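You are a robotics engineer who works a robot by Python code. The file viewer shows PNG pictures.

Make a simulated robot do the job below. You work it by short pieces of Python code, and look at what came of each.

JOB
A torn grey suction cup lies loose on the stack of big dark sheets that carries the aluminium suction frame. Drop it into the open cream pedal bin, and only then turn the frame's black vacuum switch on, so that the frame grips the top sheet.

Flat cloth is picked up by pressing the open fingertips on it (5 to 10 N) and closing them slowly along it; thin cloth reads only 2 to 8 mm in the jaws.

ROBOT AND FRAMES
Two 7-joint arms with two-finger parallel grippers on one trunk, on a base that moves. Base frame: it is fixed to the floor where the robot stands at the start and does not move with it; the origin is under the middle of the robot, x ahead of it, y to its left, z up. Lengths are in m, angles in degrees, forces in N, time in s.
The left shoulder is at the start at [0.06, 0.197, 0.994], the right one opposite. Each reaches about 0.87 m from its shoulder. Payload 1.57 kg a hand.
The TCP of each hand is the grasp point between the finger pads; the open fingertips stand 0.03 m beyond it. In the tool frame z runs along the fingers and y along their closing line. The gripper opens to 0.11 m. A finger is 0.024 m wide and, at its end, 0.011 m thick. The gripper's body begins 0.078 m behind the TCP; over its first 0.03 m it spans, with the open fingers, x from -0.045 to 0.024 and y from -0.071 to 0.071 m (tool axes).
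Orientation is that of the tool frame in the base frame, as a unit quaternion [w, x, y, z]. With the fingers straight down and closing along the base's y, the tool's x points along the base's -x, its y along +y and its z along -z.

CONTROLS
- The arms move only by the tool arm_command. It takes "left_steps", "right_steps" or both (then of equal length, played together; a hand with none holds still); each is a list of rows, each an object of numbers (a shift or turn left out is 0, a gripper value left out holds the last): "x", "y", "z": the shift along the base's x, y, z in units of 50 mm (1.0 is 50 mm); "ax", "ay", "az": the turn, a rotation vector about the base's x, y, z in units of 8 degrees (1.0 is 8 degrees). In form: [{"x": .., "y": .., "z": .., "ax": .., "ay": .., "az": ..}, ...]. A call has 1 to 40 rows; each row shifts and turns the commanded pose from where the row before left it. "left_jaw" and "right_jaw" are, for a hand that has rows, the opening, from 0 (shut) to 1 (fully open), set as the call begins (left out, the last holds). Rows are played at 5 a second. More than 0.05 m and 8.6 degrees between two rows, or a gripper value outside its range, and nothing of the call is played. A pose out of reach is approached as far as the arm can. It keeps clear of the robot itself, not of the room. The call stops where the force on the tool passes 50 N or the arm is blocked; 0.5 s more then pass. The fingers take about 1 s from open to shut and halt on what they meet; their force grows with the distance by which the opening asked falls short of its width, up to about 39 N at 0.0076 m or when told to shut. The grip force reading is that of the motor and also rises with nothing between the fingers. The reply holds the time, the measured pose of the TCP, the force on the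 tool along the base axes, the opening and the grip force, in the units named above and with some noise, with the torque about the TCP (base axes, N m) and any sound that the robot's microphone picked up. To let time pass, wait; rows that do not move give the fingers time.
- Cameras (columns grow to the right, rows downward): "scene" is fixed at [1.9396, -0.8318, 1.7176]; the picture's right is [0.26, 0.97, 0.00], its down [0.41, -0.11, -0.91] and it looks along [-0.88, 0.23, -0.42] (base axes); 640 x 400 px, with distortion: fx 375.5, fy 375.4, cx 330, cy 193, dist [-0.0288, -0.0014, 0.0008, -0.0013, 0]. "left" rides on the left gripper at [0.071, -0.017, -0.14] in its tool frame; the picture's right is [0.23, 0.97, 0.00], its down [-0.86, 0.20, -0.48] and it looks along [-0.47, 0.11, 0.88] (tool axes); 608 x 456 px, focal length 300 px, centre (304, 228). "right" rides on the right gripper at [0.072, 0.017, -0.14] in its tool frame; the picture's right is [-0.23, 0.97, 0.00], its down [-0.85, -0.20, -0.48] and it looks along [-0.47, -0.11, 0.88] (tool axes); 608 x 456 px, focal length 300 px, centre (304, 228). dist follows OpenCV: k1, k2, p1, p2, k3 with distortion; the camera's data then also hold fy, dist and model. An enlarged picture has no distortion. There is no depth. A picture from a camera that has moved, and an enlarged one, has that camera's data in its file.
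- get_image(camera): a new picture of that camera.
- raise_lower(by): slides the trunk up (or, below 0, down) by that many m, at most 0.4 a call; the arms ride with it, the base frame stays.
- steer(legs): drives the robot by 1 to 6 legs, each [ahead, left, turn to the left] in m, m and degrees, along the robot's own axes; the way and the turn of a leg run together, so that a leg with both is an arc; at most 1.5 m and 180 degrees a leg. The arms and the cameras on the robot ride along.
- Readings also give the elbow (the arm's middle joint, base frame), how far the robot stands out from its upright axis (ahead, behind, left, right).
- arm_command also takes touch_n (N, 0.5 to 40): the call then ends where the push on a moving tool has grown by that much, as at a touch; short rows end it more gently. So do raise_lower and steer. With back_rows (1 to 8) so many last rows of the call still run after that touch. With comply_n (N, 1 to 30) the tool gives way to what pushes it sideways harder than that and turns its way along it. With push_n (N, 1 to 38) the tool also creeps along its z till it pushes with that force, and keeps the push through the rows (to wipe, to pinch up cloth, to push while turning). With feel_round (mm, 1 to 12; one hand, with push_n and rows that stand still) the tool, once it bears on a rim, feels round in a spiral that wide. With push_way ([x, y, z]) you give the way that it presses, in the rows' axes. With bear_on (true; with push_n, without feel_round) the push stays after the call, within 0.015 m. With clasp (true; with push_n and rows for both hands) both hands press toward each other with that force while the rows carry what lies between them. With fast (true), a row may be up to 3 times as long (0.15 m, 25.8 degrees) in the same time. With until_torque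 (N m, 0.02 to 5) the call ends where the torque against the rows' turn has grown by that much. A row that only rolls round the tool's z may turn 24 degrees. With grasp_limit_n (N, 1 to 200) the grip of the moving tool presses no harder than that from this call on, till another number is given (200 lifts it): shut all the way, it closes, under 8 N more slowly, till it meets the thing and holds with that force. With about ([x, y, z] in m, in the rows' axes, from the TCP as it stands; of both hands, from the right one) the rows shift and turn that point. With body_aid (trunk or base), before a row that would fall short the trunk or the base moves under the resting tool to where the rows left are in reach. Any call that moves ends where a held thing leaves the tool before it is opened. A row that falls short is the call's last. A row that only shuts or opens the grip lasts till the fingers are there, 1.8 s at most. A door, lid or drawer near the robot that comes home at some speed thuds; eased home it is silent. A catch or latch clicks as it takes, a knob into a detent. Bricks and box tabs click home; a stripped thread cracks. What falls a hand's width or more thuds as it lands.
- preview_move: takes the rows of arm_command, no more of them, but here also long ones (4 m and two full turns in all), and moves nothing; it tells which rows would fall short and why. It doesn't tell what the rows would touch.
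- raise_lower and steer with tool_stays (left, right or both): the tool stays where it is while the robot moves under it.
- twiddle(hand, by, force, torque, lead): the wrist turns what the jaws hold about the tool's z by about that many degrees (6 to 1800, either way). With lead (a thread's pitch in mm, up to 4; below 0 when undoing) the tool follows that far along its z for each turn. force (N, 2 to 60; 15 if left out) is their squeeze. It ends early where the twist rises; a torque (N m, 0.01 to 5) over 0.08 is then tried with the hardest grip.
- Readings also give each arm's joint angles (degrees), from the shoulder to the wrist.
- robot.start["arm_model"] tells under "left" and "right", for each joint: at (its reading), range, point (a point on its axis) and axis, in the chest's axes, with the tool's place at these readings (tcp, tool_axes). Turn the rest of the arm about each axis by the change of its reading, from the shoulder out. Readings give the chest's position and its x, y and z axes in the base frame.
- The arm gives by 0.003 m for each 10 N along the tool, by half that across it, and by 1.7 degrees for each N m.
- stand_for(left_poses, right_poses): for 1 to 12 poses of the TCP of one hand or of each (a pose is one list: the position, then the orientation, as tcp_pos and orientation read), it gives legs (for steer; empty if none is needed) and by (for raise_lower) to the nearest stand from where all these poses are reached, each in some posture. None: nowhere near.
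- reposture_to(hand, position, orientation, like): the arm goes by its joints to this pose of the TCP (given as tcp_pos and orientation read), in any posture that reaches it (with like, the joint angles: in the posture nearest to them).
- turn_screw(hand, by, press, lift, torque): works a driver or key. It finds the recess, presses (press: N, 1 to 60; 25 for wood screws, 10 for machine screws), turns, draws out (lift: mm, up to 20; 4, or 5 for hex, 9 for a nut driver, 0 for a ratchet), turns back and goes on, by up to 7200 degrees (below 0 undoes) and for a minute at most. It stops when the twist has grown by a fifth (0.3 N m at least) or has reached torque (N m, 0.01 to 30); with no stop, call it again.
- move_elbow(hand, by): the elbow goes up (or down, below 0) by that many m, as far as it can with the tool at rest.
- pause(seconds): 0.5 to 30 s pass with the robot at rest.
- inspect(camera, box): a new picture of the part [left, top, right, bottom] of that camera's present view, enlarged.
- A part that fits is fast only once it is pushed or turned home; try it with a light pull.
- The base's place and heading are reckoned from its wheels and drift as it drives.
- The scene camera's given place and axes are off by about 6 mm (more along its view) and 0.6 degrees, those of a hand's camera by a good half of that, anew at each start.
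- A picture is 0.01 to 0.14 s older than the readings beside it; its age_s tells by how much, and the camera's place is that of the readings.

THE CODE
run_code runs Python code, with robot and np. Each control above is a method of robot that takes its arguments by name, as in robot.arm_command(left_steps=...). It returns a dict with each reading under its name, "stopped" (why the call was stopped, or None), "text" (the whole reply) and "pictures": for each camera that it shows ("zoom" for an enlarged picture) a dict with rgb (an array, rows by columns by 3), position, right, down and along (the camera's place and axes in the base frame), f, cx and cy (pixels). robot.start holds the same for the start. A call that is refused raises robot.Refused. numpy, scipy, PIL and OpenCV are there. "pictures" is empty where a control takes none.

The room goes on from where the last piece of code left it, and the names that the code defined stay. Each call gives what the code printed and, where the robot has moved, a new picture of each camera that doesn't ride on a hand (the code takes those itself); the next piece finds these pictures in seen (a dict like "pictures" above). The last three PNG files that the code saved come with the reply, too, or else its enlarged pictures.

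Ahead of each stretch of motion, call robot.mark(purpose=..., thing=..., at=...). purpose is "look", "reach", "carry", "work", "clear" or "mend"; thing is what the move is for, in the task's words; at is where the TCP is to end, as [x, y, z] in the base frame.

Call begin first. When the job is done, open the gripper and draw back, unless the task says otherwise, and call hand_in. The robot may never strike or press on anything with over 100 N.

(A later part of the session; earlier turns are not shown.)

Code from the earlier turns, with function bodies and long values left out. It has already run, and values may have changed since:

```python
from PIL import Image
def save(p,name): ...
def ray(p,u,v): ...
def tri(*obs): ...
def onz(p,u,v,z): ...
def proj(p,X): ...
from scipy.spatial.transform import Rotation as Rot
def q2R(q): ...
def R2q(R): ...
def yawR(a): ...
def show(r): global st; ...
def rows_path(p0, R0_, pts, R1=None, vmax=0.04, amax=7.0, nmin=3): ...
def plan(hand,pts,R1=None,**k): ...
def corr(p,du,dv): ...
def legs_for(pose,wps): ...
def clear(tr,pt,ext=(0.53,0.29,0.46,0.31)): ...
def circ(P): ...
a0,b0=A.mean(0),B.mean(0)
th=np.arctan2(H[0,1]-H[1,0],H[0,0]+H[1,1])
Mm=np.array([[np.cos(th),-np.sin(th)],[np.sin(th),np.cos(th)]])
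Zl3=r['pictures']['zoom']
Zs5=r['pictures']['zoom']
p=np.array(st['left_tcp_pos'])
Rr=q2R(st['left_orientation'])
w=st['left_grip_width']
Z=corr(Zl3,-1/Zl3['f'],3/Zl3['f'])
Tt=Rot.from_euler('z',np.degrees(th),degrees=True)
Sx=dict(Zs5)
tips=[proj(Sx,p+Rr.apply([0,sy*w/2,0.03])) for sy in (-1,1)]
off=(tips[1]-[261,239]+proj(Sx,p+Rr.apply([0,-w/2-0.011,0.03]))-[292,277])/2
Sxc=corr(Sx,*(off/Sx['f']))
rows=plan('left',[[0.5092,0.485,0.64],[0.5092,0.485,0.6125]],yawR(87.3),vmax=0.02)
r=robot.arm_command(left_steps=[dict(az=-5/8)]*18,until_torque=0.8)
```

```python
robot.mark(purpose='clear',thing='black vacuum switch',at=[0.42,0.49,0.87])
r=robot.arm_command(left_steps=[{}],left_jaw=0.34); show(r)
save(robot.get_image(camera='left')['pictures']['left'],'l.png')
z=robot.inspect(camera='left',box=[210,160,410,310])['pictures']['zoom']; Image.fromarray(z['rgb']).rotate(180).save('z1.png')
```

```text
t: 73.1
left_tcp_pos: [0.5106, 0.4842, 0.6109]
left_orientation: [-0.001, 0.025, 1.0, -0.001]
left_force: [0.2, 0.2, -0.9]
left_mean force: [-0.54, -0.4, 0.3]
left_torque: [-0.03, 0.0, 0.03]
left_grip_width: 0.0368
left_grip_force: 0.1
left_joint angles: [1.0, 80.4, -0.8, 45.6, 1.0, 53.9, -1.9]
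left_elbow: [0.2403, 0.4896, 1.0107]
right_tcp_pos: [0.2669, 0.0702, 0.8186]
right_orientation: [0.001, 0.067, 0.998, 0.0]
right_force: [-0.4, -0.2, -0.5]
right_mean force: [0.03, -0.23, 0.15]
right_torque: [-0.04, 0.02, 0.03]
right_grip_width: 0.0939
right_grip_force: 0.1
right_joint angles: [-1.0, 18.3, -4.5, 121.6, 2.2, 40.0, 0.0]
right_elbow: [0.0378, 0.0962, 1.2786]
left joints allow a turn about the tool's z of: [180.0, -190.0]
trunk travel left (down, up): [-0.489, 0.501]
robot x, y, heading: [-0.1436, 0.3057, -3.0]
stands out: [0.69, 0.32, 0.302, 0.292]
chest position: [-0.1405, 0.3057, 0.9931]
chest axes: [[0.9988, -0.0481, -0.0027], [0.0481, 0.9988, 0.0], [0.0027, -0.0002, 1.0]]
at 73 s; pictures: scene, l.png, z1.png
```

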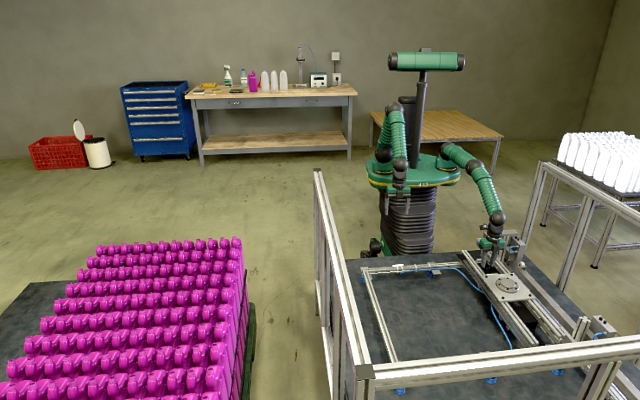

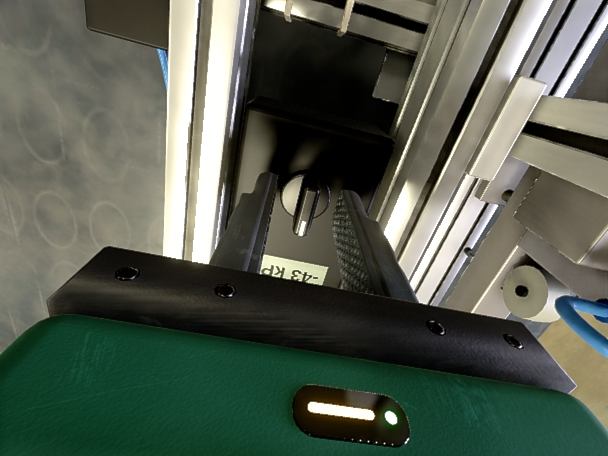

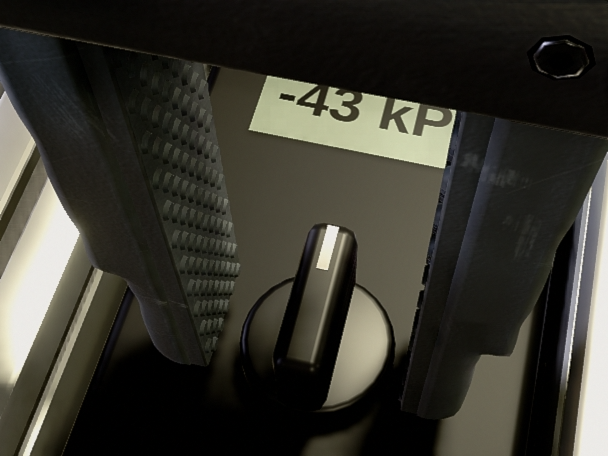

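```python
robot.mark(purpose='clear',thing='black vacuum switch',at=[0.42,0.48,0.87])
r=robot.arm_command(left_steps=plan('left',[[0.510,0.483,0.68]],None)); st=r; print(r['stopped'])
r=robot.arm_command(left_steps=plan('left',[[0.508,0.478,0.81],[0.42,0.48,0.87]],None,vmax=0.045),left_jaw=1.0); show(r)
L5=robot.get_image(camera='left')['pictures']['left']; save(L5,'l.png')
u,v=proj(L5,[0.535,0.485,0.575]); u=int(u);v=int(v)
z=robot.inspect(camera='left',box=[u-64,v-48,u+64,v+48])['pictures']['zoom']; Image.fromarray(z['rgb']).rotate(180).save('z1.png')
save(robot.inspect(camera='scene',box=[330,220,640,400])['pictures']['zoom'],'z2.png')
```

```text
None
t: 76.0
left_tcp_pos: [0.4232, 0.4798, 0.8715]
left_orientation: [0.0, 0.025, 1.0, -0.002]
left_force: [0.0, 0.0, -0.4]
left_torque: [0.02, -0.02, -0.01]
left_grip_width: 0.1101
left_grip_force: 0.2
left_joint angles: [0.1, 34.7, -0.8, 83.3, 0.7, 62.0, -1.3]
left_elbow: [0.1315, 0.4904, 1.2262]
right_tcp_pos: [0.267, 0.0702, 0.8185]
right_orientation: [0.001, 0.067, 0.998, 0.0]
right_force: [0.0, -0.4, 0.3]
right_torque: [0.0, -0.02, 0.01]
right_grip_width: 0.0939
right_grip_force: 0.0
right_joint angles: [-1.0, 18.4, -4.5, 121.5, 2.2, 40.0, 0.0]
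right_elbow: [0.0391, 0.0983, 1.2777]
left joints allow a turn about the tool's z of: [200.0, -190.0]
trunk travel left (down, up): [-0.489, 0.501]
robot x, y, heading: [-0.1436, 0.3057, -3.0]
stands out: [0.603, 0.32, 0.302, 0.292]
chest position: [-0.1409, 0.3057, 0.9931]
chest axes: [[0.9988, -0.0481, -0.0024], [0.0481, 0.9988, 0.0001], [0.0024, -0.0002, 1.0]]
at 76 s; pictures: scene, l.png, z1.png, z2.png
```

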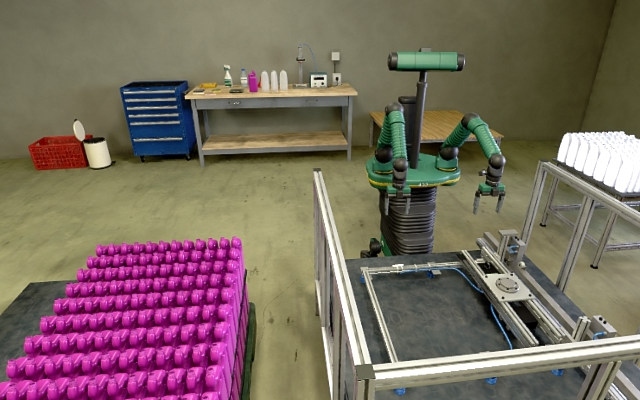

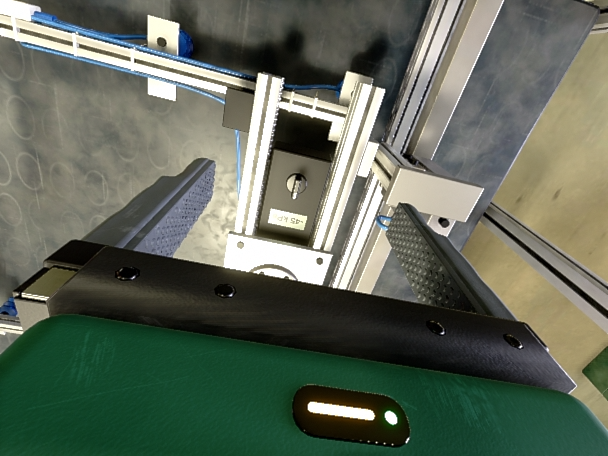

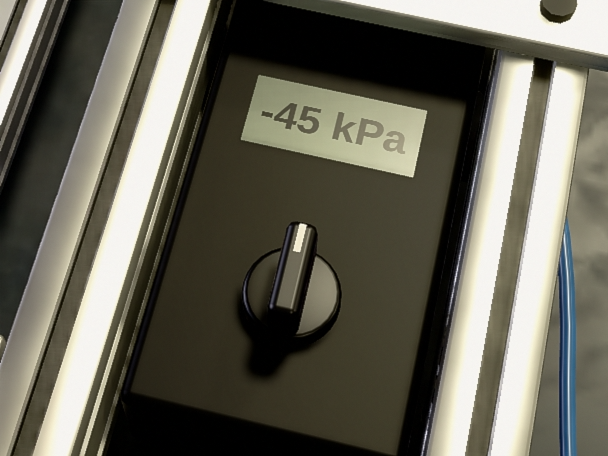

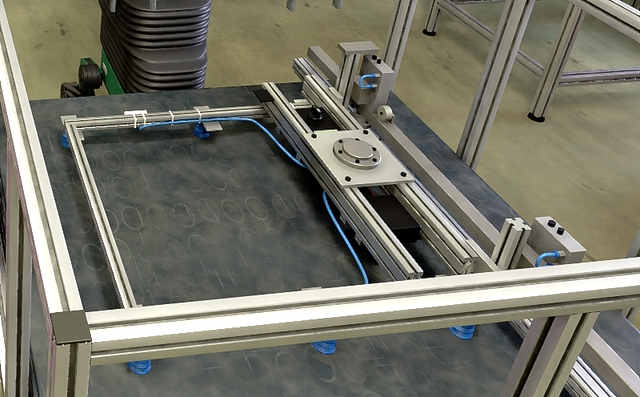

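Request:
hand_in()

```text
Handed in.
```

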